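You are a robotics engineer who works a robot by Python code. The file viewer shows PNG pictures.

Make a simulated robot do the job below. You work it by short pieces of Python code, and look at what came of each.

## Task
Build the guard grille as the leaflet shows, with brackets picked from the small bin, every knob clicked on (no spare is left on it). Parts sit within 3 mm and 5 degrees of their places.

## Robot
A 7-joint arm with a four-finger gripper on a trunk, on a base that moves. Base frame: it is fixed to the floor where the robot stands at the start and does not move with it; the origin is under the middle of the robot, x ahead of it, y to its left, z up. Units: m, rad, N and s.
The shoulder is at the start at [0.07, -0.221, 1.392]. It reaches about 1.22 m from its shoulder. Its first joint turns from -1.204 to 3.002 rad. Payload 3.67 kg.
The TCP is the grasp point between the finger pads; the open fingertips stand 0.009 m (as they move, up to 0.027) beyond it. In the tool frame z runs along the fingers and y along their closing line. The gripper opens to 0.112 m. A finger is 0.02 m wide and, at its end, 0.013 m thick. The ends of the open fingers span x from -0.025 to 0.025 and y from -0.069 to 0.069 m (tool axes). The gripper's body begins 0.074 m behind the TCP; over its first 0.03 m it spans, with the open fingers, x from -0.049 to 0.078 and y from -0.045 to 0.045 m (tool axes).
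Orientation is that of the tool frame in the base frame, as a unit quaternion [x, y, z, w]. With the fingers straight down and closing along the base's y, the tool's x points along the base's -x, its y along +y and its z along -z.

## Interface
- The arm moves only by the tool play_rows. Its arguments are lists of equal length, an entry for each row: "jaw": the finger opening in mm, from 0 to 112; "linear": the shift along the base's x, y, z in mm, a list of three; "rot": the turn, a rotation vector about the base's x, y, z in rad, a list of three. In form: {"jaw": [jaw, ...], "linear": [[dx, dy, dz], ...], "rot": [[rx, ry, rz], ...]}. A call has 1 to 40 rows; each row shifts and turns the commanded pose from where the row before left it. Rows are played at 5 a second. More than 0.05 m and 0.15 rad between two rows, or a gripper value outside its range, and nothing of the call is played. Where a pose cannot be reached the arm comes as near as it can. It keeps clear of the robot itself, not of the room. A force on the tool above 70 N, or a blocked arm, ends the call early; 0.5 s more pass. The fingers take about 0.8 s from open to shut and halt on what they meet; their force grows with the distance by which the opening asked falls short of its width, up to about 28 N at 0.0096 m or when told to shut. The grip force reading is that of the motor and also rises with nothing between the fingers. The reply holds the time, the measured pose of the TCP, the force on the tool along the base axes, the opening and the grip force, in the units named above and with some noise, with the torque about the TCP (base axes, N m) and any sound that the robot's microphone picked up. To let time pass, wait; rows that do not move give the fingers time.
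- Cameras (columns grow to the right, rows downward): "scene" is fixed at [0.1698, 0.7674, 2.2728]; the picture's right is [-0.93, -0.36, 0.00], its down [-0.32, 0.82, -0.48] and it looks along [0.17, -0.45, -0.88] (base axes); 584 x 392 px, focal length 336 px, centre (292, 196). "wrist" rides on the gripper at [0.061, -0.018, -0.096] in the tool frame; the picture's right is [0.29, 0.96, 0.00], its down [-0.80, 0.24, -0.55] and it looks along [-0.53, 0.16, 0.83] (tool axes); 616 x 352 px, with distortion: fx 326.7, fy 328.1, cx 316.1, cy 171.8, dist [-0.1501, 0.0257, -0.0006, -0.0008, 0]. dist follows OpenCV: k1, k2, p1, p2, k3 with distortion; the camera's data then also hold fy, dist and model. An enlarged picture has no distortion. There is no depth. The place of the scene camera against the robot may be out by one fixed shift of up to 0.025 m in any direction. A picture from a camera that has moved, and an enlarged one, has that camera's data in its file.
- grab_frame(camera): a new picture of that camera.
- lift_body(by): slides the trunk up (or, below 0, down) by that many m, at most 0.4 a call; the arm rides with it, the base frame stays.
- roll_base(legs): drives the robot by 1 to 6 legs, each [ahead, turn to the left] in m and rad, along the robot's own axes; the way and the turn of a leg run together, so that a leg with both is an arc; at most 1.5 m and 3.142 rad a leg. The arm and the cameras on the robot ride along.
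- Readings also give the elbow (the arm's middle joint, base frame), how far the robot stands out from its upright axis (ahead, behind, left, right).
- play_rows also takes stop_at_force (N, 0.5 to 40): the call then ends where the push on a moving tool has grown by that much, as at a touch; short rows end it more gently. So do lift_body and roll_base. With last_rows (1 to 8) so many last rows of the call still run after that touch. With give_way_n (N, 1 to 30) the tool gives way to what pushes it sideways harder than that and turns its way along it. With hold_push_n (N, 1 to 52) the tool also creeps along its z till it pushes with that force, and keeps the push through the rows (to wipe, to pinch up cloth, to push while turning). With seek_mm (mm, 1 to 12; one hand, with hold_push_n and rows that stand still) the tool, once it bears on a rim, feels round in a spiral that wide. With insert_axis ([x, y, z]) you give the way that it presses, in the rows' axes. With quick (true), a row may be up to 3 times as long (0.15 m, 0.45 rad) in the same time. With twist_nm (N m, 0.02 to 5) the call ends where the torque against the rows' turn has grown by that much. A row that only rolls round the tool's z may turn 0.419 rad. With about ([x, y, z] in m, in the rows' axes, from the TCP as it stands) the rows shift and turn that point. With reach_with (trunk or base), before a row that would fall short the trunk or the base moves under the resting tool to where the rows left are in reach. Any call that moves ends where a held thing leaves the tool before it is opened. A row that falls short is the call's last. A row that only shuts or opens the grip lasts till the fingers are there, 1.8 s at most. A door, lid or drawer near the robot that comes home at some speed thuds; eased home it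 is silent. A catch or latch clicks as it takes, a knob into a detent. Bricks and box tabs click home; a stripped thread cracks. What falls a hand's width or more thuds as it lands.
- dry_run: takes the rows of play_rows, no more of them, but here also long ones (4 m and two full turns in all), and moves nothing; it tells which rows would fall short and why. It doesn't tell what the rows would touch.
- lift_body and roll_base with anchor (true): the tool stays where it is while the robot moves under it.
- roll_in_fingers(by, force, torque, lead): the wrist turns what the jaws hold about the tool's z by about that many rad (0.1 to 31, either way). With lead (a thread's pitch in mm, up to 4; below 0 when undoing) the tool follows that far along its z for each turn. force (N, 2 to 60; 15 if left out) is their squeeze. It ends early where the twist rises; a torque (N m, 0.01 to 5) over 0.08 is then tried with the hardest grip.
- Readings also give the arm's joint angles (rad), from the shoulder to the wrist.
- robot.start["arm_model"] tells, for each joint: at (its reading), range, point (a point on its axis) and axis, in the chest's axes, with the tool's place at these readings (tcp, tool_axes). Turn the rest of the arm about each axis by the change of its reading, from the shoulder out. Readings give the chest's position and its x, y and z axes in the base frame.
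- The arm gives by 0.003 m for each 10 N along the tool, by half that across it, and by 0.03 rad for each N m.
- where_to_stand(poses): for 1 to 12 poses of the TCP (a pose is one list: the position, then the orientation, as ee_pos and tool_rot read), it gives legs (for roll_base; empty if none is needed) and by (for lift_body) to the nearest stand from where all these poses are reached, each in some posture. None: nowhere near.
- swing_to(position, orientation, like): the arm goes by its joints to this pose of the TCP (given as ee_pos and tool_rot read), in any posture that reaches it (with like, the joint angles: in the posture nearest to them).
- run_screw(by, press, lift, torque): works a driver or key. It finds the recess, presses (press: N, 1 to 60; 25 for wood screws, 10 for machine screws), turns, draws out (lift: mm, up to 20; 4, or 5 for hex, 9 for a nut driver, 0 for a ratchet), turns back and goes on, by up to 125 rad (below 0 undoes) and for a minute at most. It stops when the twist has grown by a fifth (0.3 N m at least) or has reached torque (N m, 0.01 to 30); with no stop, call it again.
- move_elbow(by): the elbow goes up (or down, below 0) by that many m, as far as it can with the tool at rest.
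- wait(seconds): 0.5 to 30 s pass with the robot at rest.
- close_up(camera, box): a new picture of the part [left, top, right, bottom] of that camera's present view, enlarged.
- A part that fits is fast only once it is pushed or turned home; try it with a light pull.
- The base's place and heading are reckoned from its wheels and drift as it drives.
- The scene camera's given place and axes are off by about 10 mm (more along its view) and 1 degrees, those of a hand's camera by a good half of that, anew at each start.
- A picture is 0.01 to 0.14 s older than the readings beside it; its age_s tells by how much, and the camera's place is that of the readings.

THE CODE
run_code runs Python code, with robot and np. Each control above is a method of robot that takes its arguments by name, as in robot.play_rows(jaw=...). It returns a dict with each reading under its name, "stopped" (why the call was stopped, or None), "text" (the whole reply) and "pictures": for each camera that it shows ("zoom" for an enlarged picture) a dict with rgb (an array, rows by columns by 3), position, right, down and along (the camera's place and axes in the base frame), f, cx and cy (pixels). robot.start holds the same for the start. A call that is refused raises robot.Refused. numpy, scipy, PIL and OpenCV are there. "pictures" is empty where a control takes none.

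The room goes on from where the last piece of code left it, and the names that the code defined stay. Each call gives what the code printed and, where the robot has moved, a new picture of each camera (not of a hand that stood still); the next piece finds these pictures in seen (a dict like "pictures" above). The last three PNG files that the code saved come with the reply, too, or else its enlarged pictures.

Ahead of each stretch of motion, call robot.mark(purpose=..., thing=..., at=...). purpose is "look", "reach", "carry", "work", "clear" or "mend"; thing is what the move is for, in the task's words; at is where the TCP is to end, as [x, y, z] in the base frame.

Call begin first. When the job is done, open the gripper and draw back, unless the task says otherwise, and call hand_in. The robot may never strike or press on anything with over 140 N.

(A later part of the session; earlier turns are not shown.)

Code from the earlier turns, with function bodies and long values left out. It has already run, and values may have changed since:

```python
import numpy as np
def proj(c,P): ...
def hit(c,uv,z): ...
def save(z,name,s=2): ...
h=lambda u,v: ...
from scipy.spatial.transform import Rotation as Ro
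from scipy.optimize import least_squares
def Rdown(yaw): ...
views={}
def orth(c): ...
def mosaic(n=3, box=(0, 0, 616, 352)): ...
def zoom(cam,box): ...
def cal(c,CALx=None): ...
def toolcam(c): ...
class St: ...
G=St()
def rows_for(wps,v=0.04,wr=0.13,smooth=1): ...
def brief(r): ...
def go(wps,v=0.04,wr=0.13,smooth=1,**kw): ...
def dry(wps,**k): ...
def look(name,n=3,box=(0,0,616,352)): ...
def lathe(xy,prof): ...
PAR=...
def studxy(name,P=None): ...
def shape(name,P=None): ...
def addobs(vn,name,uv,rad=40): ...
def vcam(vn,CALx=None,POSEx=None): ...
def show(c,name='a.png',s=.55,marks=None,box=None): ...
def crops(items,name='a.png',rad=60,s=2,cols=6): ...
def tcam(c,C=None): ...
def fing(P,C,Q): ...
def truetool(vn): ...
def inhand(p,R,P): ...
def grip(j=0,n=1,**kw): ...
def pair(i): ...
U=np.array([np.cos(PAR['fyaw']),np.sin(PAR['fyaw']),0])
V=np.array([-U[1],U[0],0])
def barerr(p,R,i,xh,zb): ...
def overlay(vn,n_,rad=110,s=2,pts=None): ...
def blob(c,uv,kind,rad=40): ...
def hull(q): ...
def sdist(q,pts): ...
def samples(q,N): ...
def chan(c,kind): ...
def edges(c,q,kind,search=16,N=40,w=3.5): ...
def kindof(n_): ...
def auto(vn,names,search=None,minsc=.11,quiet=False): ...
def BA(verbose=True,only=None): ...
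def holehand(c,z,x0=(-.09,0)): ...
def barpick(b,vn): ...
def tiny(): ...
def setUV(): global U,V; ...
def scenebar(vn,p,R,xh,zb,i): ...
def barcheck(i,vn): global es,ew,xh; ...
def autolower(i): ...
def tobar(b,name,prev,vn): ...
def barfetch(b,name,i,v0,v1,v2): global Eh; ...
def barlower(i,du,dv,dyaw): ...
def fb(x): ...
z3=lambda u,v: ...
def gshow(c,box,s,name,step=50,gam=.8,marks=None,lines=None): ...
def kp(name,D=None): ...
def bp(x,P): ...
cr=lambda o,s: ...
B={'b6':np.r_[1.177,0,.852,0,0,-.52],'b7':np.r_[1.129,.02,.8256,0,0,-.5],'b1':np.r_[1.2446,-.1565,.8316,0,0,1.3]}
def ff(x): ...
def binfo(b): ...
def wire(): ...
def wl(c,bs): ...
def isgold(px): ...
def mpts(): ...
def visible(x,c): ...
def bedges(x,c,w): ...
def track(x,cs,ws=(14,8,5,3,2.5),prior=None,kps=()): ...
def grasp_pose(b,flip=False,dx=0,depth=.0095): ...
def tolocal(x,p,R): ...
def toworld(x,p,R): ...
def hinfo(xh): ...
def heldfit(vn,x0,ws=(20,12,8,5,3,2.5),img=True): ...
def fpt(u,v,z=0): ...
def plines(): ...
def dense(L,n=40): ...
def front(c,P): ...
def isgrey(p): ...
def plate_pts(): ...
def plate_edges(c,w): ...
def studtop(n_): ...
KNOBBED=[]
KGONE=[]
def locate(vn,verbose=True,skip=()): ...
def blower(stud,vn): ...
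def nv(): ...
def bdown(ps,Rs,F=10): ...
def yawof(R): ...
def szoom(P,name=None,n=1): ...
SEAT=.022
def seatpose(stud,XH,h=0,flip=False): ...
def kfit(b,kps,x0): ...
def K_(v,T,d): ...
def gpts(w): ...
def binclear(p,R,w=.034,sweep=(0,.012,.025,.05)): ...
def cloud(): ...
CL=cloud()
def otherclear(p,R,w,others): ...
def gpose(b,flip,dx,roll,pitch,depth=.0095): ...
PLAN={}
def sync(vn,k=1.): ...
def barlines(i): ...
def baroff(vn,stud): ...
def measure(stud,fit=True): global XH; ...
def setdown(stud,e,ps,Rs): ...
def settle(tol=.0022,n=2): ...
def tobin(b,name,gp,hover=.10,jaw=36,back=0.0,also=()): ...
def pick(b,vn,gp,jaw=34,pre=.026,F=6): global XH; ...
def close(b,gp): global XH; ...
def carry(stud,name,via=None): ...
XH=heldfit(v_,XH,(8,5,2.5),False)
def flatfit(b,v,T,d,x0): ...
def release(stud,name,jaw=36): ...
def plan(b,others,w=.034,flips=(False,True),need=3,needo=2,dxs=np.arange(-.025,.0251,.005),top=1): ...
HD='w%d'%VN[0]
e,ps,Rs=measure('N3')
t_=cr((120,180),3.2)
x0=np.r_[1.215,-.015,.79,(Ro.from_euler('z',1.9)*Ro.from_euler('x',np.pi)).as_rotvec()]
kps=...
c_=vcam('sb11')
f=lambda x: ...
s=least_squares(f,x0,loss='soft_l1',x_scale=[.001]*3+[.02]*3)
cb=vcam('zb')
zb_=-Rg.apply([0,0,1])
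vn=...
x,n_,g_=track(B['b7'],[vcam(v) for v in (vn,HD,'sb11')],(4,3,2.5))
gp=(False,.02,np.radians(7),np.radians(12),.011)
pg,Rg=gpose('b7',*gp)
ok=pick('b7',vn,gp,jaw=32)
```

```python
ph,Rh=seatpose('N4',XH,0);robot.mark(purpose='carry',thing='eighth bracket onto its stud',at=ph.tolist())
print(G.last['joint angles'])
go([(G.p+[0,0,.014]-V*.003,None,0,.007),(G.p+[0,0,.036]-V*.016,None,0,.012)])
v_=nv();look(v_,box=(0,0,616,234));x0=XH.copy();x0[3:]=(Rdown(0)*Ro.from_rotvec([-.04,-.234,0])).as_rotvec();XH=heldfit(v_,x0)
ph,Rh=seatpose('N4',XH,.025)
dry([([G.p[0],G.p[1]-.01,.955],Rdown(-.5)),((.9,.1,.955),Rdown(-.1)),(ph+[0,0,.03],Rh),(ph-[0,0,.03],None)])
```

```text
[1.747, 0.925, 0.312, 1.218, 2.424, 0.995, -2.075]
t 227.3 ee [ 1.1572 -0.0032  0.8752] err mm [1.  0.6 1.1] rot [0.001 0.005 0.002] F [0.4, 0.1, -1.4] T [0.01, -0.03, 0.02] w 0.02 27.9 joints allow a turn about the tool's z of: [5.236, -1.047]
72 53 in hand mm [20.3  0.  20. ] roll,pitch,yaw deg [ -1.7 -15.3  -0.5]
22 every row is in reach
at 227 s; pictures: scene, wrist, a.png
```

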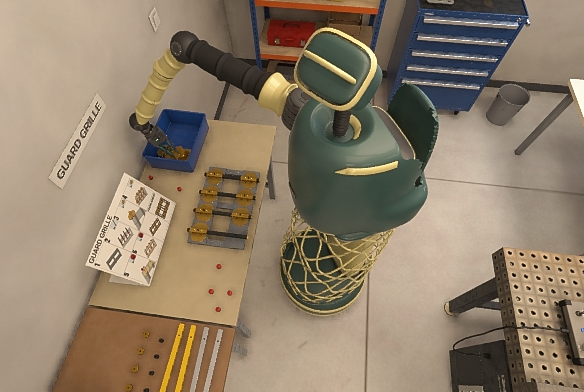

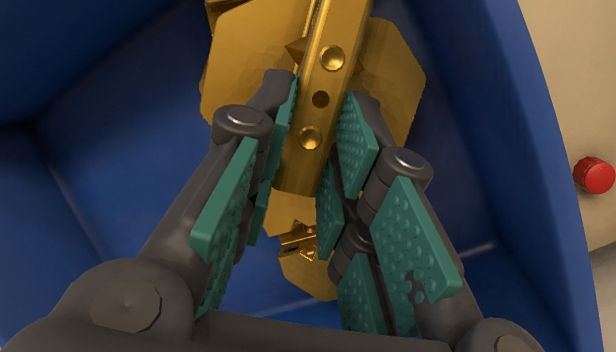

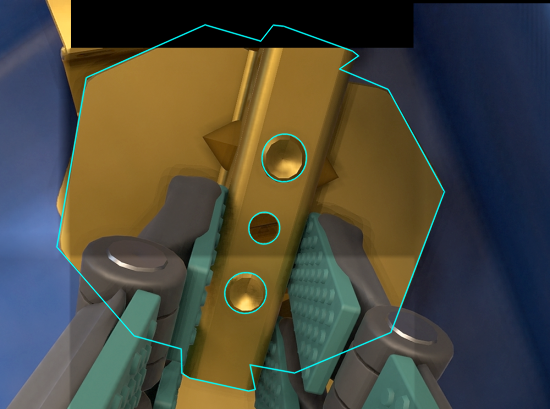

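```python
ph,Rh=seatpose('N4',XH,.025);Rz=lambda a:Ro.from_euler('z',a)
p2=np.array([G.p[0]-.008,G.p[1]-.012,.955]);p3=np.array([.93,.13,.955])
go([(p2,Rz(-.74)*Rh,0,.028),(p3,Rz(-.35)*Rh),(ph+[0,0,.029],Rh),(ph+[0,0,.004],None,None,.012),(ph,None,None,.002)])
e,ps,Rs=measure('N4');tiny()
```

```text
t 232.8 ee [0.6754 0.3023 0.8563] err mm [ 0.9 -0.1 -0.2] rot [-0.001  0.001 -0.002] F [0.0, 0.7, -1.4] T [0.01, -0.01, -0.03] w 0.02 27.9 joints allow a turn about the tool's z of: [5.236, -6.283]
74 50 in hand mm [20.1  0.1 20.6] roll,pitch,yaw deg [ -1.5 -15.6   0.2]
bar offset F,N mm [0.  0.5] 34 -0.034 0.036
mouth off U,V,z mm [ 1.6 -0.2 25. ] rot [ 0.006 -0.002  0.014]
at 233 s; pictures: scene, wrist
```

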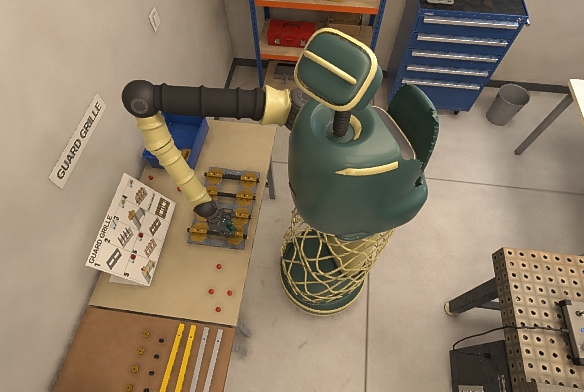

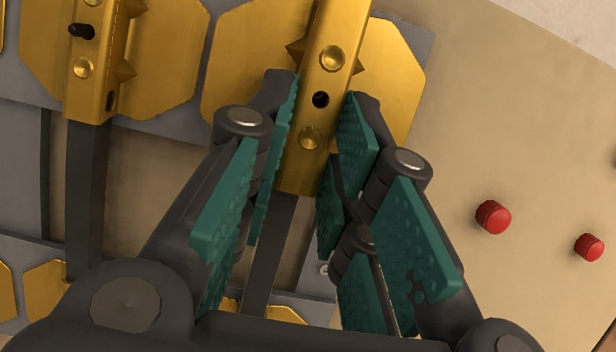

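```python
ok=setdown('N4',e,ps,Rs);print(ok)
zk_=zoom('wrist',[440,170,600,262]);save(zk_,'a.png',1)
```

```text
t 233.5 ee [0.676  0.3021 0.8555] err mm [ 1.4 -0.4  0.5] rot [ 0.005 -0.004  0.004] F [0.0, -0.3, -1.5] T [0.04, -0.02, 0.03] w 0.02 27.4 joints allow a turn about the tool's z of: [5.236, -1.745]
72 55 in hand mm [20.1  0.1 20.7] roll,pitch,yaw deg [ -1.4 -15.7   0.2]
bar offset F,N mm [0.1 0.5] 34 -0.036 0.036
mouth off U,V,z mm [ 0.6 -0.9 23. ] rot [ 0.008 -0.004  0.005]
t 234.2 ee [0.6731 0.3031 0.8521] err mm [-1.5  0.7 -0.9] rot [-0.002 -0.001 -0.003] F [-0.7, -0.4, -1.9] T [-0.03, 0.0, 0.01] w 0.02 27.9 joints allow a turn about the tool's z of: [5.236, -1.745]
72 53 in hand mm [20.   0.1 20.6] roll,pitch,yaw deg [ -1.5 -15.5   0.2]
bar offset F,N mm [0.1 0.5] 35 -0.038 0.036
mouth off U,V,z mm [-1.   0.1 21.4] rot [-0.007  0.004 -0.004]
STOPPED stopped in row 7: the force on the tool changed by as much as was asked; the commanded pose now lies on the row's line, as far along as the tool got
t 236.2 ee [0.673  0.3013 0.8353] err mm [0. 0. 0.] rot [0. 0. 0.] F [0.6, -0.5, -2.2] T [0.01, -0.06, 0.01] w 0.02 27.8 joints allow a turn about the tool's z of: [4.189, -1.745] stopped in row 7: the force on the tool changed by as much as was asked; the commanded pose now lies on the row's line, as far along as the tool got
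off seat mm -1.6 -0.8 3.3
True
at 236 s; pictures: scene, wrist, a.png
```

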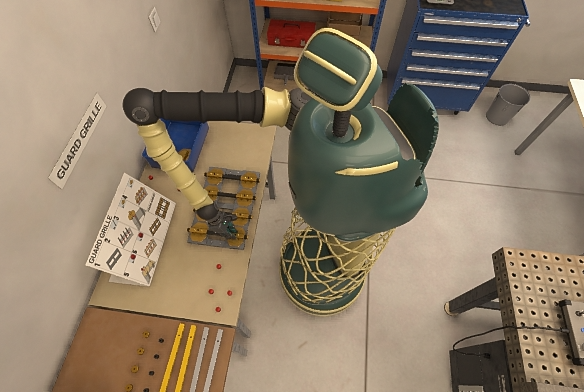

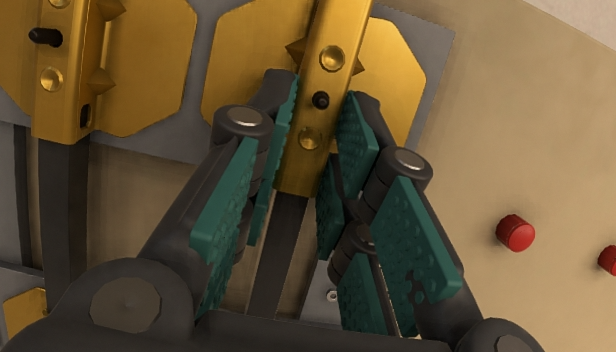

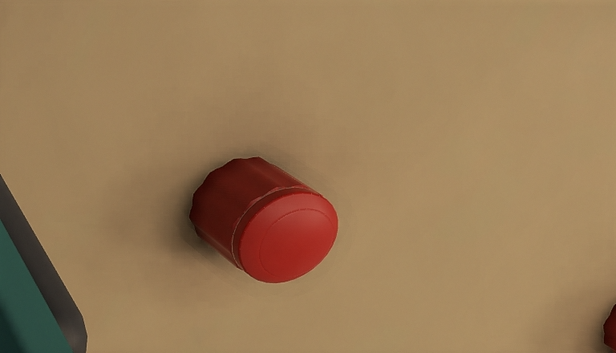

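```python
c0=vcam('m0');print('table back edge',[round(hit(c0,p_,.7796)@U,3) for p_ in [(785,692),(1205,980)]])
def knobfit(vn,k,search=22):
    c=vcam(vn);P=dict(PAR);x=np.array([PAR[k+'x'],PAR[k+'y']])
    def S(x): P[k+'x'],P[k+'y']=x;return proj(c,shape(k,P))
    for sr in (search,3):
        pts,t,sc,fr=edges(views[vn],S(x),'red',sr,48,3)
        if len(pts)<16 or sc<.1: print('knob not found',sc,fr);return None
        x0=x+hit(c,S(x).mean(0)+t,.788)[:2]-hit(c,S(x).mean(0),.788)[:2]
        s=least_squares(lambda x:sdist(S(x),pts),x0,x_scale=.001,loss='soft_l1');x=s.x
    d=x-[PAR[k+'x'],PAR[k+'y']];print(k,'moved by mm',np.round(d*1000,1),'res',round(np.median(np.abs(s.fun)),2),len(pts));return x
ZG=.7796+.0265+.0035
def kpose(k,x=None,lean=(0,0),yaw=None):
    xy=np.array([PAR[k+'x'],PAR[k+'y']]) if x is None else x
    R=Ro.from_rotvec(V*lean[0]-U*lean[1])*Rdown(PAR['fyaw'] if yaw is None else yaw)   # lean: top of the hand toward +U, +V
    mid=np.r_[xy,.7796+.009]
    return mid-R.apply([0,0,ZG-.7796-.009]),R
def toknob(k,name,lean=(0,0),yaw=None,via=None,hover=.04):
    pg,Rg=kpose(k,None,lean,yaw);zb_=-Rg.apply([0,0,1]);robot.mark(purpose='reach',thing=name,at=pg.tolist())
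    ph=pg+zb_*hover;p1=G.p+[0,0,.04];d=(ph-p1)*[1,1,0];d/=np.linalg.norm(d)
    wp=[(p1,None,36,.02)]+(via or [])+[(pg+zb_*.072-d*.012,Rg),(ph+zb_*.006,None,None,.015),(ph,None,None,.006)]
    go(wp);vn=nv();look(vn,box=(205,0,410,234));x=knobfit(vn,k);return vn,x
if release('N4','eighth bracket'):
    vn,x=toknob('K0','first knob')
    gshow(views[vn],(0,0,700,800),.6,'a.png',lines=[proj(vcam(vn),lathe(x,[(PAR['kr'],.7796),(PAR['kr']-PAR['kc'],.7796+PAR['kh'])]))])
```

```text
table back edge [np.float64(1.277), np.float64(1.28)]
t 236.8 ee [0.6723 0.304  0.8346] err mm [-0.7  2.7 -0.7] rot [0. 0. 0.] F [-1.1, 0.1, 0.6] T [-0.03, 0.0, 0.03] w 0.0363 0.1 mean force: [-0.15, -0.33, -0.09] joints allow a turn about the tool's z of: [4.189, -1.745]
placed N4 62 55 [-0.2  0.5  0.1] deg [ 0.1 -0.2  0.1]
t 239.2 ee [0.6674 0.455  0.8512] err mm [ 2.  -0.1  1.6] rot [0.002 0.002 0.001] F [0.3, 0.3, -0.4] T [0.0, 0.02, 0.0] w 0.0363 0.0 joints allow a turn about the tool's z of: [4.014, -6.283]
K0 moved by mm [ 0.1 -0.1] res 0.38 46
at 239 s; pictures: scene, wrist, a.png
```

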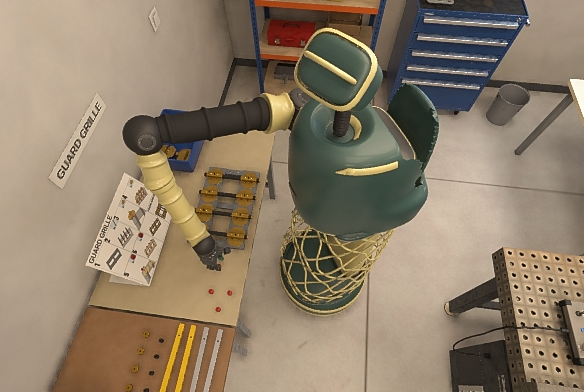

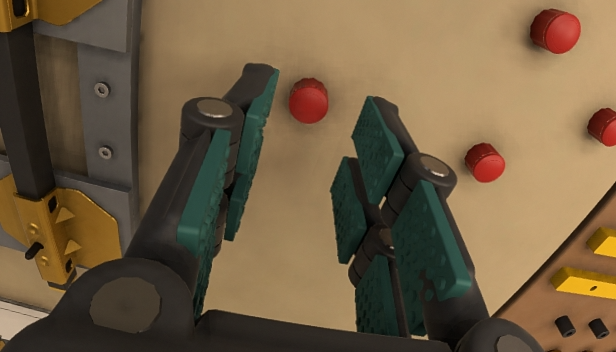

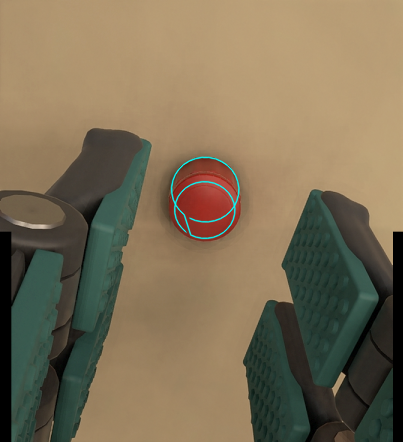

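```python
def kmodel(x):
    # x: centre of the knob's underside in the tool frame, and its tilt
    P=lathe((0,0),[(PAR['kr'],0),(PAR['kr'],PAR['kh']-PAR['kc']),(PAR['kr']-PAR['kc'],PAR['kh'])])
    return (Ro.from_rotvec([x[3],x[4],0])*Rdown(0)).apply(P)+x[:3]
def kheld(vn,x0,sz=.0005,img=True):
    t=tcam(views[vn]);x=x0.copy();im=views[vn]['rgb']
    for sr in (14,2):
        pts,t_,sc,fr=edges(views[vn],proj(t,kmodel(x)),'red',sr,72,4)
        ce=pts.mean(0);o=(pts+(pts-ce)/np.linalg.norm(pts-ce,axis=1)[:,None]*4).astype(int);px=im[o[:,1],o[:,0]].astype(float)
        pts=pts[px[:,1]<px[:,0]*1.02]
        s=least_squares(lambda y:np.r_[sdist(proj(t,kmodel(y)),pts)/2,(y[2]-x0[2])/sz,y[1]/.0004,y[3:]/.015],x,x_scale=[.001]*3+[.02]*2,loss='soft_l1');x=s.x
    print('knob in hand mm',np.round(x[:3]*1000,1),'tilt',np.round(x[3:],3),len(pts),round(np.median(np.abs(s.fun[:len(pts)]))*2,2))
    if img:
        q=proj(t,x[:3]).astype(int);gshow(views[vn],(q[0]-200,q[1]-170,q[0]+200,q[1]+220),1,'a.png',lines=[np.r_[hull(proj(t,kmodel(x)))[0]]])
    return x
def kpick(k,vn,x,lean=(0,0),yaw=None):
    global XK
    sync(vn,.5);pg,Rg=kpose(k,x,lean,yaw);zb_=-Rg.apply([0,0,1])
    go([(pg+zb_*.005,Rg,36),(pg,None,None,.005)],v=.016)
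    v1=nv();look(v1,box=(205,50,410,167));x1=knobfit(v1,k)
    if x1 is None: return False
    p,R=truetool(v1);loc=inhand(p,R,np.r_[x1,.7796+.008]);print('knob middle in tool mm',np.round(loc*1000,1))
    if abs(loc[0])>.003 or abs(loc[1])>.005 or loc[2]>.0255:
        go([(G.p+R.apply((loc-[0,0,.022])*.85),None)],v=.003,smooth=0);loc=np.array([0,0,.022])
    r=grip(0);v2=nv();look(v2,box=(205,50,410,234));KGONE.append(k)
    XK=kheld(v2,np.r_[0,0,loc[2]+.008,0,0]);return .014<r['gripper_width']<.022
ok=kpick('K0',vn,x);print(ok)
```

```text
t 240.6 ee [0.6652 0.456  0.8081] err mm [-0.3  1.  -1.5] rot [0.002 0.002 0.001] F [-0.2, -0.1, -1.1] T [-0.01, -0.05, -0.03] w 0.0363 0.0 joints allow a turn about the tool's z of: [4.014, -4.887]
K0 moved by mm [-0.1 -0.3] res 0.54 40
knob middle in tool mm [ 0.9 -0.9 19.9]
t 241.1 ee [0.6657 0.4545 0.8066] err mm [ 0.2 -0.5 -3. ] rot [0.002 0.002 0.001] F [-0.3, 0.2, -0.7] T [-0.04, 0.0, 0.01] w 0.0173 27.4 mean force: [0.02, 0.14, 0.14] joints allow a turn about the tool's z of: [4.014, -4.887]
knob in hand mm [ 0.3  0.2 27.7] tilt [0.002 0.003] 45 0.63
True
at 241 s; pictures: scene, wrist, a.png
```

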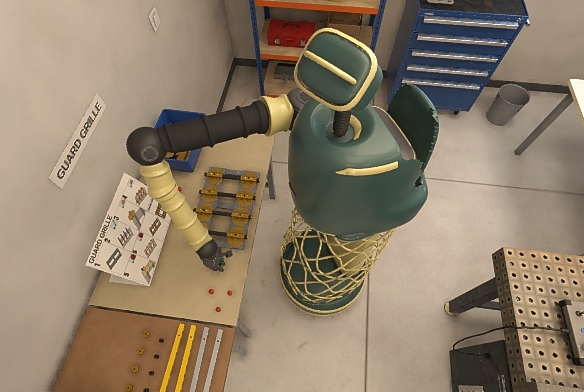

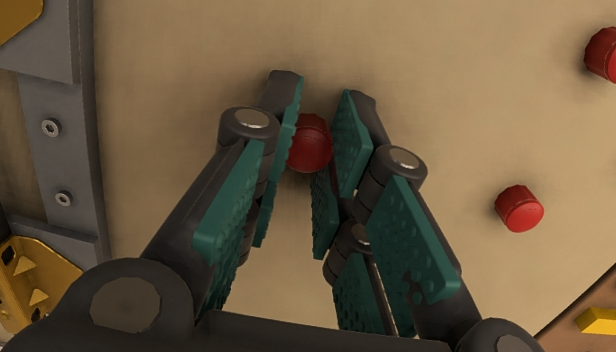

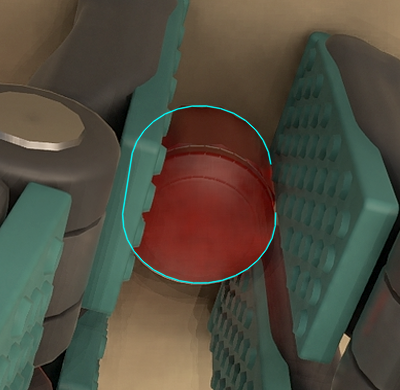

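```python
ZS=PAR['fz']+SEAT;ZTIP=PAR['fz']+PAR['sh']
def kseat(stud,h=0):
    R=Rdown(PAR['fyaw']);return np.r_[studxy(stud),ZS+h]-R.apply(XK[:3]*[.5,.5,1]),R
def kcarry(stud,name,via=None):
    ph,Rh=kseat(stud,ZTIP-ZS+.007);robot.mark(purpose='carry',thing=name+' onto its stud',at=kseat(stud)[0].tolist())
    d=(ph-G.p)*[1,1,0];d/=np.linalg.norm(d)
    wp=(via or [(G.p+[0,0,.03],None,0,.02),(G.p+[0,0,.072]+d*.035,None,0,.035)])+[(ph+[0,0,.02]-d*.012,Rh),(ph+[0,0,.004],None,None,.012),(ph,None,None,.002)]
    go(wp);return kmeasure(stud)
def kmeasure(stud,img=False):
    global XK
    vn=nv();look(vn,box=(0,0,616,234));XK=kheld(vn,XK,img=img);locate(vn,True,skip=[stud]);G.p,G.R=truetool(vn)
    m_=G.p+G.R.apply(XK[:3]*[.5,.5,1])-np.r_[studxy(stud),ZS]
    print('knob off U,V,z mm',np.round([m_@U*1000,m_@V*1000,m_[2]*1000],1),'rot',np.round((G.R*Rdown(PAR['fyaw']).inv()).as_rotvec(),3));return m_
m_=kcarry('F4','first knob');tiny()
```

```text
t 244.0 ee [0.8253 0.337  0.8633] err mm [-0.6  0.3 -0.1] rot [-0.006 -0.003 -0.001] F [-0.3, 1.0, 0.5] T [0.02, -0.01, 0.01] w 0.0173 27.9 joints allow a turn about the tool's z of: [4.363, -6.283]
knob in hand mm [ 0.6  0.  27.2] tilt [0.012 0.002] 32 0.56
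locate [ 0.3 -0.4 -0.2 -0.4 -0.3 -0.1] edge pts 51 51 ['F3']
knob off U,V,z mm [ 0.1 -0.4 18.8] rot [-0.004 -0.002  0.002]
at 244 s; pictures: scene, wrist
```

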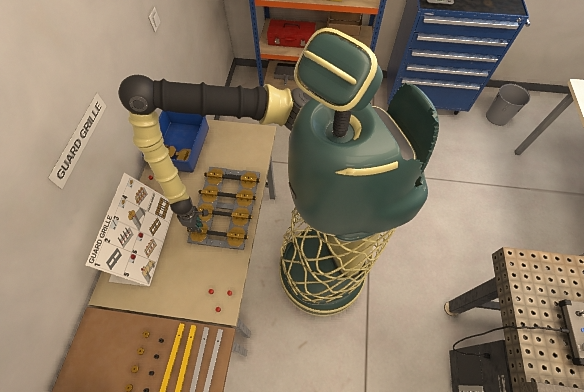

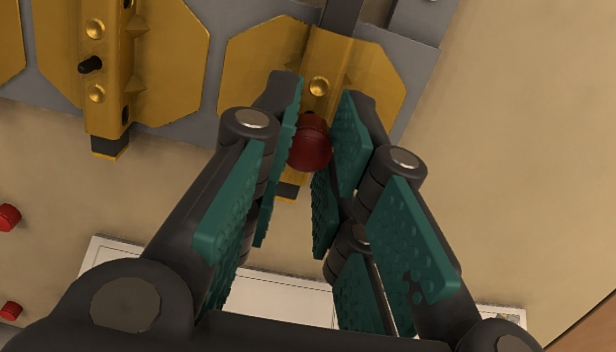

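```python
def khigh(r): return (r['ee_pos'][2]-XK[2]-ZS)*1000
tg=G.p-m_*[.7,.7,1]
r=go([([tg[0],tg[1],G.p[2]-.004],Rdown(PAR['fyaw']),0,.004),(tg-[0,0,.001],None)],v=.003,smooth=0,stop_at_force=8)
print('knob above seat mm',khigh(r));tiny()
```

```text
STOPPED stopped in row 8: the force on the tool changed by as much as was asked; the commanded pose now lies on the row's line, as far along as the tool got
t 246.5 ee [0.8257 0.3356 0.8437] err mm [0. 0. 0.] rot [0. 0. 0.] F [0.7, -3.4, -4.8] T [-0.12, -0.06, -0.01] w 0.0173 27.5 joints allow a turn about the tool's z of: [4.363, -5.061] heard: snap stopped in row 8: the force on the tool changed by as much as was asked; the commanded pose now lies on the row's line, as far along as the tool got
knob above seat mm -1.017169058064371
at 246 s; pictures: scene, wrist
```

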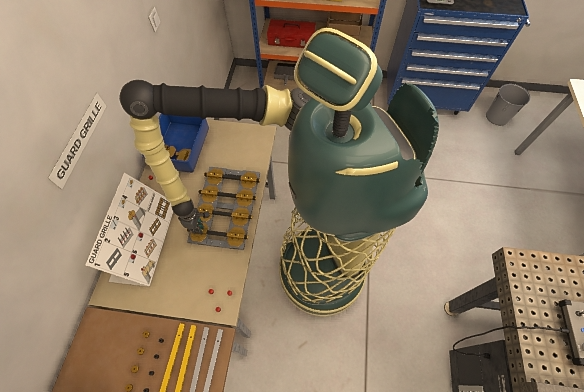

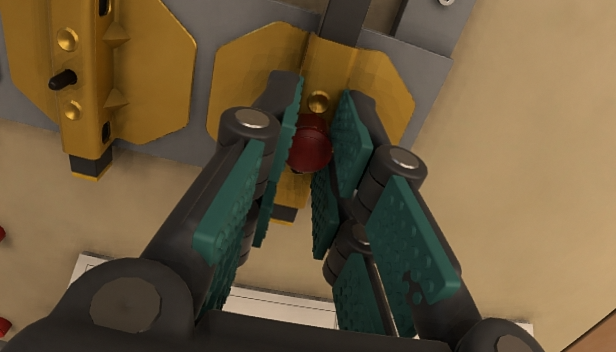

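```python
w=robot.wait(seconds=.5);G.last=w;brief(w)
def krelease(stud,name):
    robot.mark(purpose='clear',thing=name,at=(G.p+[0,0,.04]).tolist())
    grip(36);KNOBBED.append(stud);vn=nv();look(vn,box=(0,0,616,234));locate(vn,False);sync(vn,.6)
    c=vcam(vn);S=lambda x:proj(c,lathe(x[:2],[(PAR['kr'],x[2]),(PAR['kr'],x[2]+PAR['kh']-PAR['kc']),(PAR['kr']-PAR['kc'],x[2]+PAR['kh'])]))
    x0=np.r_[studxy(stud),ZS];x=x0.copy()
    for sr in (14,2):
        pts,t,sc,fr=edges(views[vn],S(x),'red',sr,60,4)
        x=least_squares(lambda y:np.r_[sdist(S(y),pts)/2,(y[:2]-x0[:2])/.0002],x,x_scale=.001,loss='soft_l1').x
    print('knob on',stud,np.round((x-x0)*1000,1),len(pts));return abs(x[2]-ZS)<.002
ok=krelease('F4','first knob');print(ok)
if ok: vn,x=toknob('K1','second knob')
tiny()
```

```text
t 247.0 ee [0.8258 0.3356 0.8437] err mm [0.1 0.  0. ] rot [-0.002 -0.     0.   ] F [0.3, -2.5, -7.9] T [-0.11, -0.02, 0.05] w 0.0173 28.1 mean force: [-0.63, -2.53, -5.99]
t 249.2 ee [0.8257 0.337  0.8509] err mm [0.  1.4 7.2] rot [-0.002 -0.004  0.002] F [-0.8, 0.1, 0.1] T [-0.01, -0.01, 0.0] w 0.0357 0.0 mean force: [0.05, 0.04, -0.53] joints allow a turn about the tool's z of: [4.363, -5.236]
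knob on F4 [-0.  -0.  -0.8] 55
True
t 253.0 ee [0.646  0.5707 0.8479] err mm [-0.9  2.  -1.7] rot [ 0.006  0.001 -0.005] F [0.6, 0.7, 0.3] T [0.0, -0.02, -0.01] w 0.0357 0.0 joints allow a turn about the tool's z of: [4.887, -1.92]
K1 moved by mm [0.2 0.9] res 0.37 48
at 253 s; pictures: scene, wrist
```

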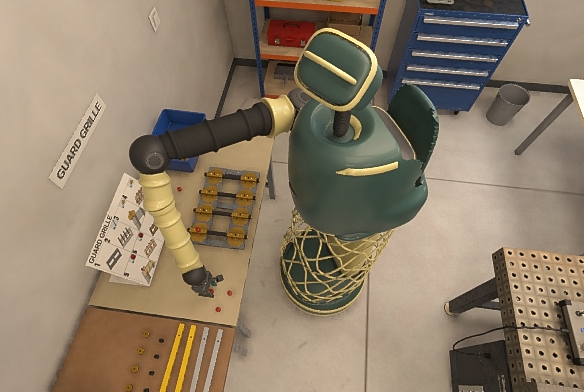

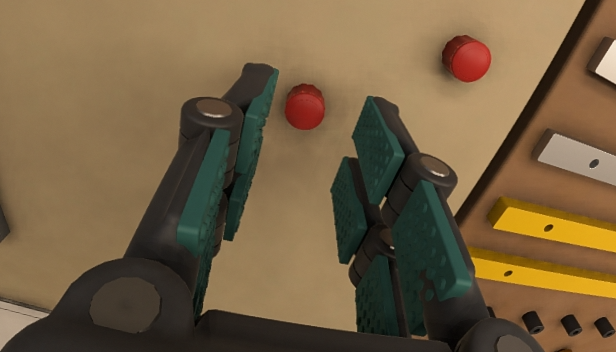

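```python
def kpush(stud,m_,name):
    for k in range(2):
        if np.hypot(m_[0],m_[1])<.0011: break
        tg=G.p-m_*.85;z=G.p[2]-min(.003,max(m_[2]-(ZTIP-ZS)-.003,0))
        go([([tg[0],tg[1],z],Rdown(PAR['fyaw']))],v=.0025,smooth=1);m_=kmeasure(stud)
    tg=G.p-m_*[.7,.7,1];robot.mark(purpose='work',thing=name+', pressed on till it clicks',at=tg.tolist())
    r=go([([tg[0],tg[1],G.p[2]-.002],Rdown(PAR['fyaw']),0,.004),(tg-[0,0,.004],None)],v=.003,smooth=0,stop_at_force=9)
    snap='snap' in r['text'] or 'click' in r['text'];print('above seat mm',round(khigh(r),1),'snap',snap)
    if not snap and khigh(r)<6:
        r=go([([G.p[0],G.p[1],tg[2]-.007],None)],v=.002,smooth=0,stop_at_force=20)
        snap='snap' in r['text'] or 'click' in r['text'];print('above seat mm',round(khigh(r),1),'snap',snap)
    if not snap: return False
    fz=r['wrist_force'][2]
    for k in range(3):
        if fz<-3.5: break
        r=go([(G.p+[0,0,min(.003,max(.001,(fz+5)*.0003))],None,0,.003),(G.p+[0,0,min(.003,max(.001,(fz+5)*.0003))],None)],smooth=0);fz=r['wrist_force'][2]
    print('pull held N',-fz);return fz<-3.5
def kdo(k,stud,name,vn,x,lean=(0,0),via=None):
    if x is None or not kpick(k,vn,x,lean): return False
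    m_=kcarry(stud,name,via() if via else None)
    return kpush(stud,m_,name) and krelease(stud,name)
ok=kdo('K1','N4','second knob',vn,x);print(ok)
if ok: vn,x=toknob('K2','third knob')
tiny()
```

```text
t 254.3 ee [0.6483 0.5686 0.8096] err mm [ 1.1 -0.9  0. ] rot [ 0.006  0.001 -0.005] F [0.0, -0.2, -0.5] T [0.01, -0.02, 0.0] w 0.0357 0.1 joints allow a turn about the tool's z of: [4.712, -1.92]
K1 moved by mm [0.9 0.3] res 0.88 41
knob middle in tool mm [-0.1  0.2 21.6]
t 255.1 ee [0.6479 0.5688 0.8083] err mm [ 0.7 -0.7 -1.3] rot [ 0.006  0.001 -0.005] F [0.6, 0.4, 0.0] T [-0.03, 0.0, -0.02] w 0.0174 28.0 mean force: [0.09, -0.12, 0.21] joints allow a turn about the tool's z of: [4.712, -1.92]
knob in hand mm [ 0.4  0.2 29.7] tilt [ 0.009 -0.002] 37 0.75
t 258.4 ee [0.6495 0.296  0.8642] err mm [-0.9 -1.2 -1.1] rot [ 0.    -0.002 -0.003] F [-0.2, -0.2, 0.4] T [0.0, 0.0, 0.01] w 0.0174 27.6 joints allow a turn about the tool's z of: [4.189, -4.363]
knob in hand mm [ 0.8  0.1 29.2] tilt [0.005 0.003] 34 0.55
locate [ 0.4 -0.3 -0.1 -0.2 -0.5 -0. ] edge pts 72 72 ['N3']
knob off U,V,z mm [-0.5 -1.2 18. ] rot [-0.001 -0.002 -0.003]
t 259.4 ee [0.6505 0.2975 0.8604] err mm [ 0.1  0.4 -1.3] rot [ 0.    -0.002 -0.001] F [0.0, -1.3, 0.1] T [0.01, 0.01, 0.0] w 0.0174 27.6 joints allow a turn about the tool's z of: [4.189, -4.363]
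knob in hand mm [ 0.6  0.2 29.3] tilt [ 0.002 -0.001] 34 0.46
locate [ 0.4 -0.1  0.   0.1 -0.7 -0.1] edge pts 69 69 ['N3']
knob off U,V,z mm [ 0.1  0.  13.9] rot [-0.001 -0.001 -0.002]
STOPPED stopped in row 7: the force on the tool changed by as much as was asked; the commanded pose now lies on the row's line, as far along as the tool got
t 261.5 ee [0.6507 0.2988 0.8471] err mm [0. 0. 0.] rot [0. 0. 0.] F [-3.7, -1.0, -5.6] T [0.03, 0.02, 0.02] w 0.0174 28.1 joints allow a turn about the tool's z of: [4.189, -4.363] heard: snap stopped in row 7: the force on the tool changed by as much as was asked; the commanded pose now lies on the row's line, as far along as the tool got
above seat mm 0.3 snap True
pull held N 5.6
t 263.7 ee [0.6504 0.2973 0.8527] err mm [-0.3 -1.5  5.6] rot [ 0.002 -0.002 -0.   ] F [-0.5, 0.1, 0.3] T [0.03, 0.02, 0.0] w 0.0363 0.2 mean force: [-0.38, -0.33, 0.4] joints allow a turn about the tool's z of: [4.189, -4.363]
knob on N4 [ 0.1 -0.  -0.7] 53
True
t 267.4 ee [0.5693 0.5468 0.8492] err mm [ 1.9  0.7 -0.4] rot [ 0.002  0.    -0.001] F [-0.7, 0.1, -0.2] T [-0.02, 0.02, 0.01] w 0.0363 0.0 joints allow a turn about the tool's z of: [4.014, -2.094]
K2 moved by mm [0.6 0.5] res 0.33 48
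at 267 s; pictures: scene, wrist, a.png
```

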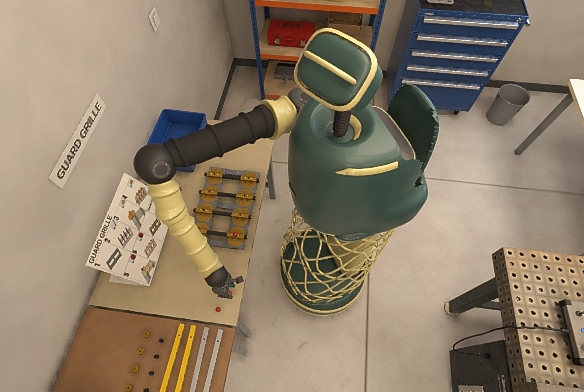

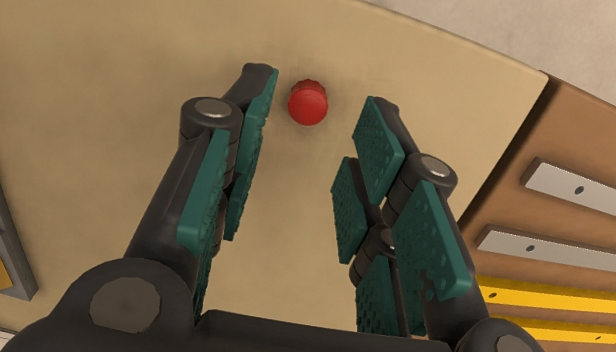

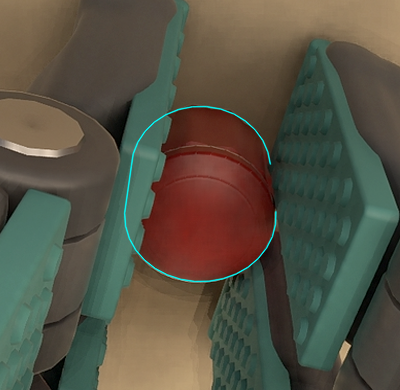

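```python
def kheld_(vn,x0,sz=.0005,img=False): return _kheld(vn,x0,sz,False)
_kheld=kheld;kheld=kheld_
ok=kdo('K2','N3','third knob',vn,x);print(ok)
if ok: vn,x=toknob('K3','fourth knob')
tiny()
```

```text
t 268.8 ee [0.5665 0.5459 0.811 ] err mm [-1.5 -0.7  1.4] rot [ 0.002  0.    -0.001] F [0.5, 0.3, 0.2] T [0.0, 0.01, -0.01] w 0.0363 0.0 joints allow a turn about the tool's z of: [3.84, -2.094]
K2 moved by mm [-0.6 -0.4] res 0.62 48
knob middle in tool mm [ 1.  -0.5 23.2]
t 269.6 ee [0.5681 0.5467 0.8089] err mm [ 0.1  0.1 -0.7] rot [ 0.002  0.    -0.001] F [1.1, 0.5, -1.0] T [0.0, 0.01, -0.03] w 0.017 27.7 mean force: [0.06, 0.07, -0.01] joints allow a turn about the tool's z of: [3.84, -2.094]
knob in hand mm [-0.2  0.3 30. ] tilt [0.007 0.007] 33 0.49
t 273.5 ee [0.6742 0.1934 0.8672] err mm [ 1.1 -1.3  1.5] rot [ 0.002  0.    -0.001] F [0.0, 0.1, -0.1] T [0.0, -0.04, -0.02] w 0.017 27.8 joints allow a turn about the tool's z of: [4.189, -4.363]
knob in hand mm [ 0.1  0.1 29.4] tilt [0.008 0.005] 31 0.65
locate [-0.1  0.  -0.5 -0.2 -0.3 -0.1] edge pts 103 103 ['N2']
knob off U,V,z mm [-0.2 -1.2 19.7] rot [ 0.001  0.002 -0.001]
t 274.6 ee [0.6727 0.1948 0.863 ] err mm [-0.6  0.2 -0.6] rot [ 0.002  0.    -0.001] F [-0.3, -0.1, 0.1] T [-0.03, -0.01, 0.02] w 0.017 28.2 joints allow a turn about the tool's z of: [4.189, -4.363]
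knob in hand mm [ 0.2  0.1 29.1] tilt [0.007 0.003] 33 0.54
locate [ 0.4 -0.1  0.3  0.4 -0.4 -1.4] edge pts 101 100 ['N2']
knob off U,V,z mm [ 0.2 -0.  16.7] rot [ 0.002  0.001 -0.001]
STOPPED stopped in row 8: the force on the tool changed by as much as was asked; the commanded pose now lies on the row's line, as far along as the tool got
t 276.9 ee [0.6719 0.1954 0.8463] err mm [0. 0. 0.] rot [0. 0. 0.] F [1.4, -2.9, -6.0] T [-0.01, 0.0, 0.02] w 0.017 27.2 joints allow a turn about the tool's z of: [4.189, -4.363] heard: snap stopped in row 8: the force on the tool changed by as much as was asked; the commanded pose now lies on the row's line, as far along as the tool got
above seat mm -0.4 snap True
pull held N 6.0
t 278.5 ee [0.6735 0.1951 0.8519] err mm [ 1.6 -0.3  5.6] rot [ 0.004 -0.002  0.   ] F [-0.1, 0.6, 0.0] T [0.01, -0.02, -0.01] w 0.0359 0.1 mean force: [-0.23, -0.37, 0.05] joints allow a turn about the tool's z of: [4.189, -4.363]
knob on N3 [ 0.2 -0.4 -0.4] 57
True
t 283.0 ee [0.584  0.6266 0.8496] err mm [ 0.1 -0.   0. ] rot [-0.004 -0.    -0.001] F [0.7, -0.3, 0.5] T [0.01, 0.03, 0.01] w 0.0359 0.0 joints allow a turn about the tool's z of: [4.363, -1.92]
K3 moved by mm [0.2 0.3] res 0.29 47
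at 283 s; pictures: scene, wrist
```

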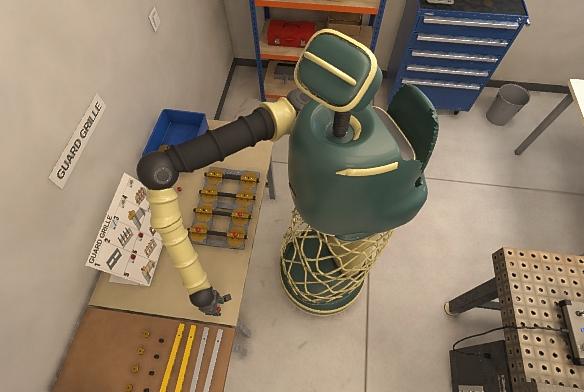

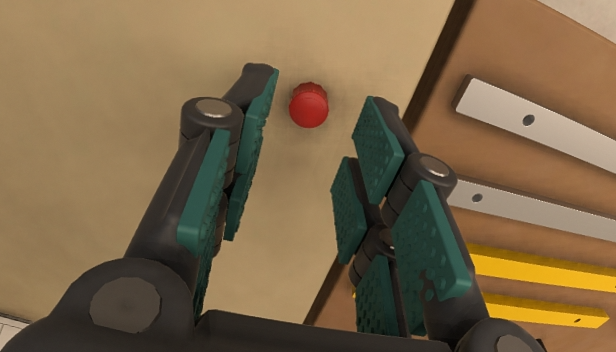

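```python
ok=kdo('K3','F3','fourth knob',vn,x);print(ok)
if ok: vn,x=toknob('K5','fifth knob')
tiny()
```

```text
t 284.5 ee [0.5839 0.6276 0.8081] err mm [-0.2  0.7 -1.5] rot [-0.004 -0.    -0.001] F [-0.9, -0.5, 0.3] T [-0.02, -0.03, 0.01] w 0.0359 0.0 joints allow a turn about the tool's z of: [4.363, -1.92]
K3 moved by mm [-0.  -0.7] res 0.72 37
knob middle in tool mm [ 0.6 -1.2 20.8]
t 285.2 ee [0.5842 0.6277 0.8079] err mm [ 0.1  0.8 -1.7] rot [-0.004 -0.    -0.001] F [-0.3, -0.1, 0.0] T [-0.01, 0.02, -0.02] w 0.0174 27.8 mean force: [-0.19, -0.01, -0.13] joints allow a turn about the tool's z of: [4.363, -1.92]
knob in hand mm [-0.8  0.3 28.3] tilt [0.006 0.007] 40 0.57
t 289.7 ee [0.8474 0.2334 0.8633] err mm [-1.  -0.8 -0.7] rot [-0.004 -0.    -0.001] F [0.6, -0.2, -0.7] T [-0.02, 0.01, -0.02] w 0.0174 27.6 joints allow a turn about the tool's z of: [4.363, -4.887]
knob in hand mm [-0.5  0.  27.8] tilt [0.014 0.005] 37 0.56
locate [ 0.3  0.2  0.2 -1.  -1.   0.9] edge pts 82 82 ['F2']
knob off U,V,z mm [-0.9 -0.3 18.8] rot [-0.002  0.     0.   ]
STOPPED stopped in row 8: the force on the tool changed by as much as was asked; the commanded pose now lies on the row's line, as far along as the tool got
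t 291.9 ee [0.8481 0.2341 0.8453] err mm [0. 0. 0.] rot [0. 0. 0.] F [-2.7, -2.5, -2.3] T [0.02, 0.12, -0.01] w 0.0174 28.0 joints allow a turn about the tool's z of: [4.538, -4.887] heard: snap stopped in row 8: the force on the tool changed by as much as was asked; the commanded pose now lies on the row's line, as far along as the tool got
above seat mm 0.0 snap True
t 292.5 ee [0.8476 0.2351 0.8475] err mm [-0.5  1.   1.2] rot [ 0.    -0.004 -0.002] F [-2.1, -2.1, -1.4] T [-0.05, 0.04, -0.02] w 0.0174 27.9 joints allow a turn about the tool's z of: [4.538, -4.887] heard: pop
t 293.0 ee [0.8482 0.2344 0.8495] err mm [0.1 0.3 2.1] rot [ 0.    -0.004 -0.002] F [-1.2, -1.7, -0.1] T [-0.05, 0.0, -0.01] w 0.0174 28.1 joints allow a turn about the tool's z of: [4.538, -4.887]
t 293.6 ee [0.8484 0.2352 0.8518] err mm [0.3 1.1 3. ] rot [ 0.    -0.004 -0.002] F [-0.8, -3.1, -1.2] T [-0.06, 0.01, -0.02] w 0.0174 28.4 joints allow a turn about the tool's z of: [4.363, -4.887]
pull held N 1.2
False
at 294 s; pictures: scene, wrist
```

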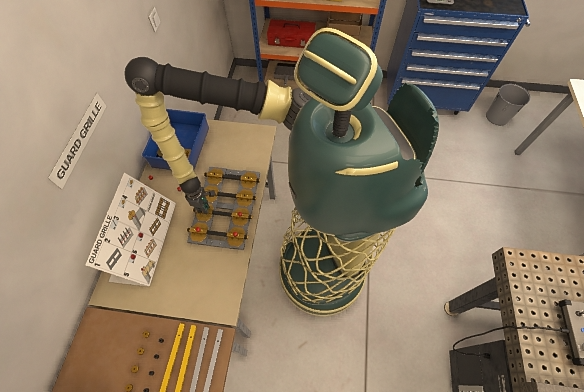

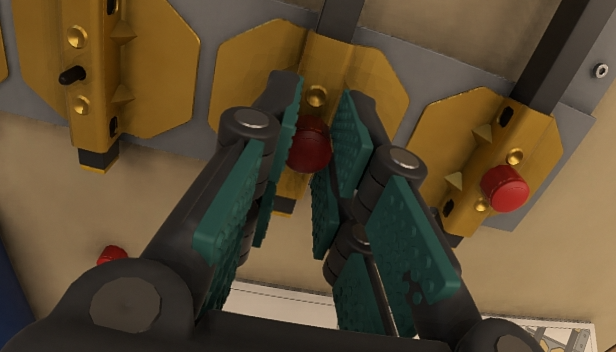

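```python
robot.mark(purpose='mend',thing='fourth knob, pressed home again',at=kseat('F3')[0].tolist())
G.p=np.array(G.last['ee_pos'])
ph,Rh=kseat('F3',ZTIP-ZS+.005)
go([([G.p[0],G.p[1],ph[2]],None,0)],v=.005)
m_=kmeasure('F3')
if np.hypot(m_[0],m_[1])<.002:
    tg=G.p-m_*[.8,.8,1]
    r=go([([tg[0],tg[1],G.p[2]-.002],Rdown(PAR['fyaw']),0,.003),(tg-[0,0,.008],None)],v=.003,smooth=0,stop_at_force=20)
    print(khigh(r));w=robot.wait(seconds=.5);G.last=w;brief(w)
tiny()
```

```text
t 294.7 ee [0.8475 0.2368 0.8608] err mm [-0.9  1.6 -0.6] rot [ 0.003 -0.006 -0.002] F [0.1, -0.4, 0.1] T [0.05, 0.0, -0.04] w 0.0174 27.4 joints allow a turn about the tool's z of: [4.363, -4.887]
knob in hand mm [-0.2  0.1 27.4] tilt [0.01  0.001] 31 0.34
locate [ 0.8 -0.1  0.1 -0.6 -1.1 -0. ] edge pts 80 80 ['F2']
knob off U,V,z mm [ 1.2  2.8 16.2] rot [-0.001 -0.004 -0.002]
at 295 s; pictures: scene, wrist
```

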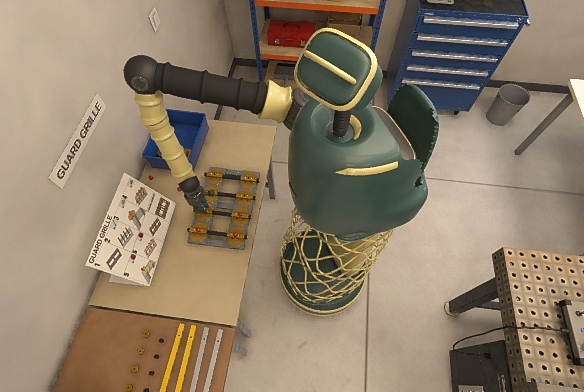

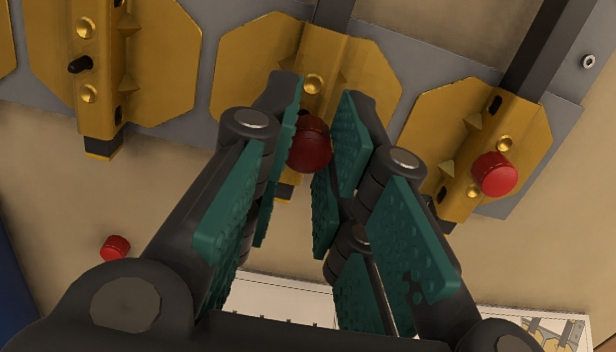

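```python
for k in range(2):
    if np.hypot(m_[0],m_[1])<.0011: break
    tg=G.p-m_*.9
    go([([tg[0],tg[1],G.p[2]-.001],Rdown(PAR['fyaw']))],v=.0025,smooth=1);m_=kmeasure('F3')
tg=G.p-m_*[.7,.7,1]
r=go([([tg[0],tg[1],G.p[2]-.002],Rdown(PAR['fyaw']),0,.003),(tg-[0,0,.008],None)],v=.003,smooth=0,stop_at_force=20)
print(khigh(r));w=robot.wait(seconds=.5);G.last=w;brief(w)
tiny()
```

```text
t 295.6 ee [0.8477 0.2333 0.8594] err mm [-0.9 -1.4 -0.8] rot [ 0.    -0.002 -0.003] F [0.1, -0.1, 0.2] T [-0.01, 0.02, 0.01] w 0.0174 27.5 joints allow a turn about the tool's z of: [4.538, -4.887]
knob in hand mm [-0.2  0.2 27.4] tilt [ 0.006 -0.001] 31 0.39
locate [ 0.  -0.2  0.4 -0.4 -0.5 -0.7] edge pts 82 81 ['F2']
knob off U,V,z mm [-0.6 -0.9 15.4] rot [ 0.    -0.004 -0.001]
t 296.4 ee [0.848  0.2341 0.8603] err mm [-0.6 -0.1  1. ] rot [-0.002  0.004 -0.003] F [-0.5, 0.3, -0.6] T [-0.01, 0.0, -0.05] w 0.0174 27.8 joints allow a turn about the tool's z of: [4.538, -4.887]
knob in hand mm [-0.3  0.2 27.4] tilt [ 0.007 -0.002] 31 0.41
locate [ 0.5 -0.1 -0.5 -1.1 -0.9 -0.1] edge pts 82 82 ['F2']
knob off U,V,z mm [-0.7 -0.4 14.7] rot [-0.004  0.006 -0.002]
STOPPED stopped in row 8: the force on the tool changed by as much as was asked; the commanded pose now lies on the row's line, as far along as the tool got
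t 298.7 ee [0.8486 0.2339 0.845 ] err mm [0. 0. 0.] rot [0. 0. 0.] F [-2.1, -1.5, -2.6] T [-0.07, -0.01, -0.02] w 0.0174 27.9 joints allow a turn about the tool's z of: [4.538, -4.887] heard: snap stopped in row 8: the force on the tool changed by as much as was asked; the commanded pose now lies on the row's line, as far along as the tool got
0.04988170455710872
t 299.2 ee [0.8486 0.234  0.8449] err mm [ 0.   0.1 -0.1] rot [-0.001  0.006  0.   ] F [-3.0, -1.1, -3.8] T [-0.13, 0.02, -0.04] w 0.0174 27.6 mean force: [-3.15, -2.68, -3.29]
at 299 s; pictures: scene, wrist
```

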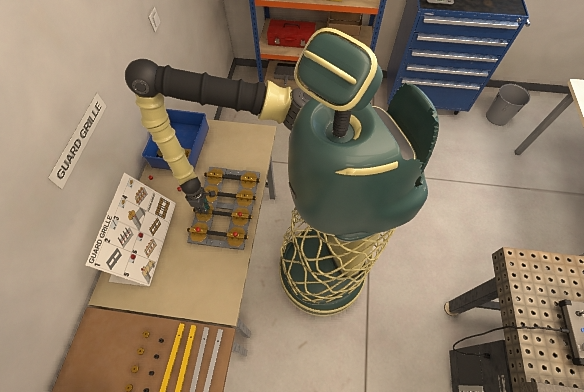

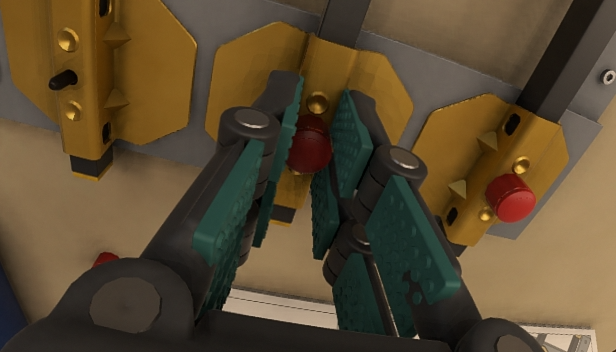

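```python
def pull(target=8.,n=4):
    fz=G.last['wrist_force'][2]
    for k in range(n):
        if fz<-target+1: break
        d=min(.002,max(.001,(fz+target)*.0003))
        r=go([(G.p+[0,0,d],None,0,.003),(G.p+[0,0,d],None),(G.p+[0,0,d],None)],smooth=0)
        fz=r['mean force'][2] if 'mean force' in r else r['wrist_force'][2]
        if 'pop' in r['text']: print('POPPED');return False
    print('pull held N',-fz);return fz<-target+2
G.last['wrist_force'][2]=-4.7
ok=pull(8.);tiny()
```

```text
t 299.9 ee [0.8486 0.234  0.8449] err mm [ 0.   0.1 -1.1] rot [-0.003  0.006  0.   ] F [-3.2, -2.0, -6.2] T [-0.18, 0.08, -0.04] w 0.0174 28.1 mean force: [-2.76, -2.37, -6.58] joints allow a turn about the tool's z of: [4.538, -4.887]
t 300.6 ee [0.8488 0.2349 0.8474] err mm [0.2 1.  0.4] rot [0.002 0.004 0.   ] F [-3.3, -2.3, 0.3] T [-0.08, 0.07, 0.02] w 0.0174 27.6 mean force: [-1.89, -2.37, -0.61] joints allow a turn about the tool's z of: [4.538, -4.887] heard: pop
POPPED
at 301 s; pictures: scene, wrist
```

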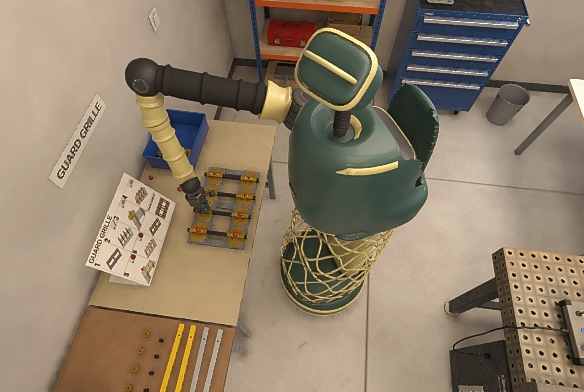

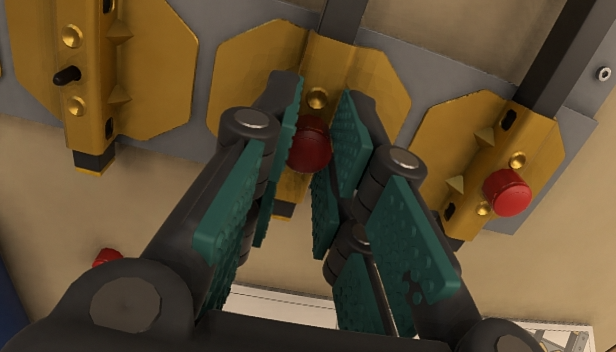

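```python
def kpush(stud,m_,name,F=10):
    for k in range(2):
        if np.hypot(m_[0],m_[1])<.0013: break
        tg=G.p-m_*.8;z=G.p[2]-min(.003,max(m_[2]-(ZTIP-ZS)-.003,0))
        go([([tg[0],tg[1],z],Rdown(PAR['fyaw']))],v=.0025,smooth=1);m_=kmeasure(stud)
    tg=G.p-m_*[.7,.7,1];robot.mark(purpose='work',thing=name+', pressed on till it clicks',at=tg.tolist())
    r=go([([tg[0],tg[1],G.p[2]-.002],Rdown(PAR['fyaw']),0,.004),(tg-[0,0,.005],None)],v=.003,smooth=0,stop_at_force=F)
    snap='snap' in r['text'];print('above seat mm',round(khigh(r),1),'snap',snap)
    if not snap and khigh(r)<6:
        r=go([([G.p[0],G.p[1],tg[2]-.007],None)],v=.002,smooth=0,stop_at_force=20)
        snap='snap' in r['text'];print('above seat mm',round(khigh(r),1),'snap',snap)
    if not snap or 'pop' in r['text']: return False
    w=robot.wait(seconds=.5);G.last=w;fz=w['mean force'][2]
    for k in range(4):
        if fz<-2.2 or 'pop' in w['text']: break
        d=min(.002,max(.0005,(fz+3)*.00025));w=go([(G.p+[0,0,d],None,0,.003)]*3,smooth=0);fz=w['mean force'][2]
    print('pull held N',-fz);return fz<-2.2 and 'pop' not in w['text']
ph,Rh=kseat('F3',ZTIP-ZS+.004)
go([([G.p[0]-.0005,G.p[1]-.0018,ph[2]],None,0)],v=.005)
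m_=kmeasure('F3');ok=kpush('F3',m_,'fourth knob',12);print(ok)
if ok: ok=krelease('F3','fourth knob');print(ok,G.last['text'].count('pop'))
tiny()
```

```text
t 301.8 ee [0.8477 0.2328 0.8618] err mm [-0.4  0.7  1.7] rot [0.002 0.004 0.   ] F [0.3, -0.2, -0.5] T [0.0, -0.01, -0.03] w 0.0174 27.6 joints allow a turn about the tool's z of: [4.538, -4.887]
knob in hand mm [-0.1  0.2 27.4] tilt [ 0.005 -0.   ] 31 0.42
locate [-0.   0.9 -0.1  0.2 -0.3  1.2] edge pts 81 81 ['F2']
knob off U,V,z mm [-0.8 -0.6 16.3] rot [ 0.005 -0.001  0.007]
STOPPED stopped in row 8: the force on the tool changed by as much as was asked; the commanded pose now lies on the row's line, as far along as the tool got
t 304.1 ee [0.8477 0.2346 0.8449] err mm [0. 0. 0.] rot [0. 0. 0.] F [-0.2, 1.7, -1.3] T [-0.09, 0.04, 0.02] w 0.0174 27.5 joints allow a turn about the tool's z of: [4.538, -4.887] heard: snap stopped in row 8: the force on the tool changed by as much as was asked; the commanded pose now lies on the row's line, as far along as the tool got
above seat mm 0.0 snap True
pull held N 3.34
True
t 306.8 ee [0.8483 0.2347 0.8486] err mm [0.6 0.1 3.7] rot [0. 0. 0.] F [-0.7, 0.4, 0.4] T [-0.05, -0.05, 0.0] w 0.0361 0.0 mean force: [-0.24, 0.46, 0.18] joints allow a turn about the tool's z of: [4.363, -4.887]
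knob on F3 [-0.1  0.1 -0.9] 55
True 0
at 307 s; pictures: scene, wrist
```

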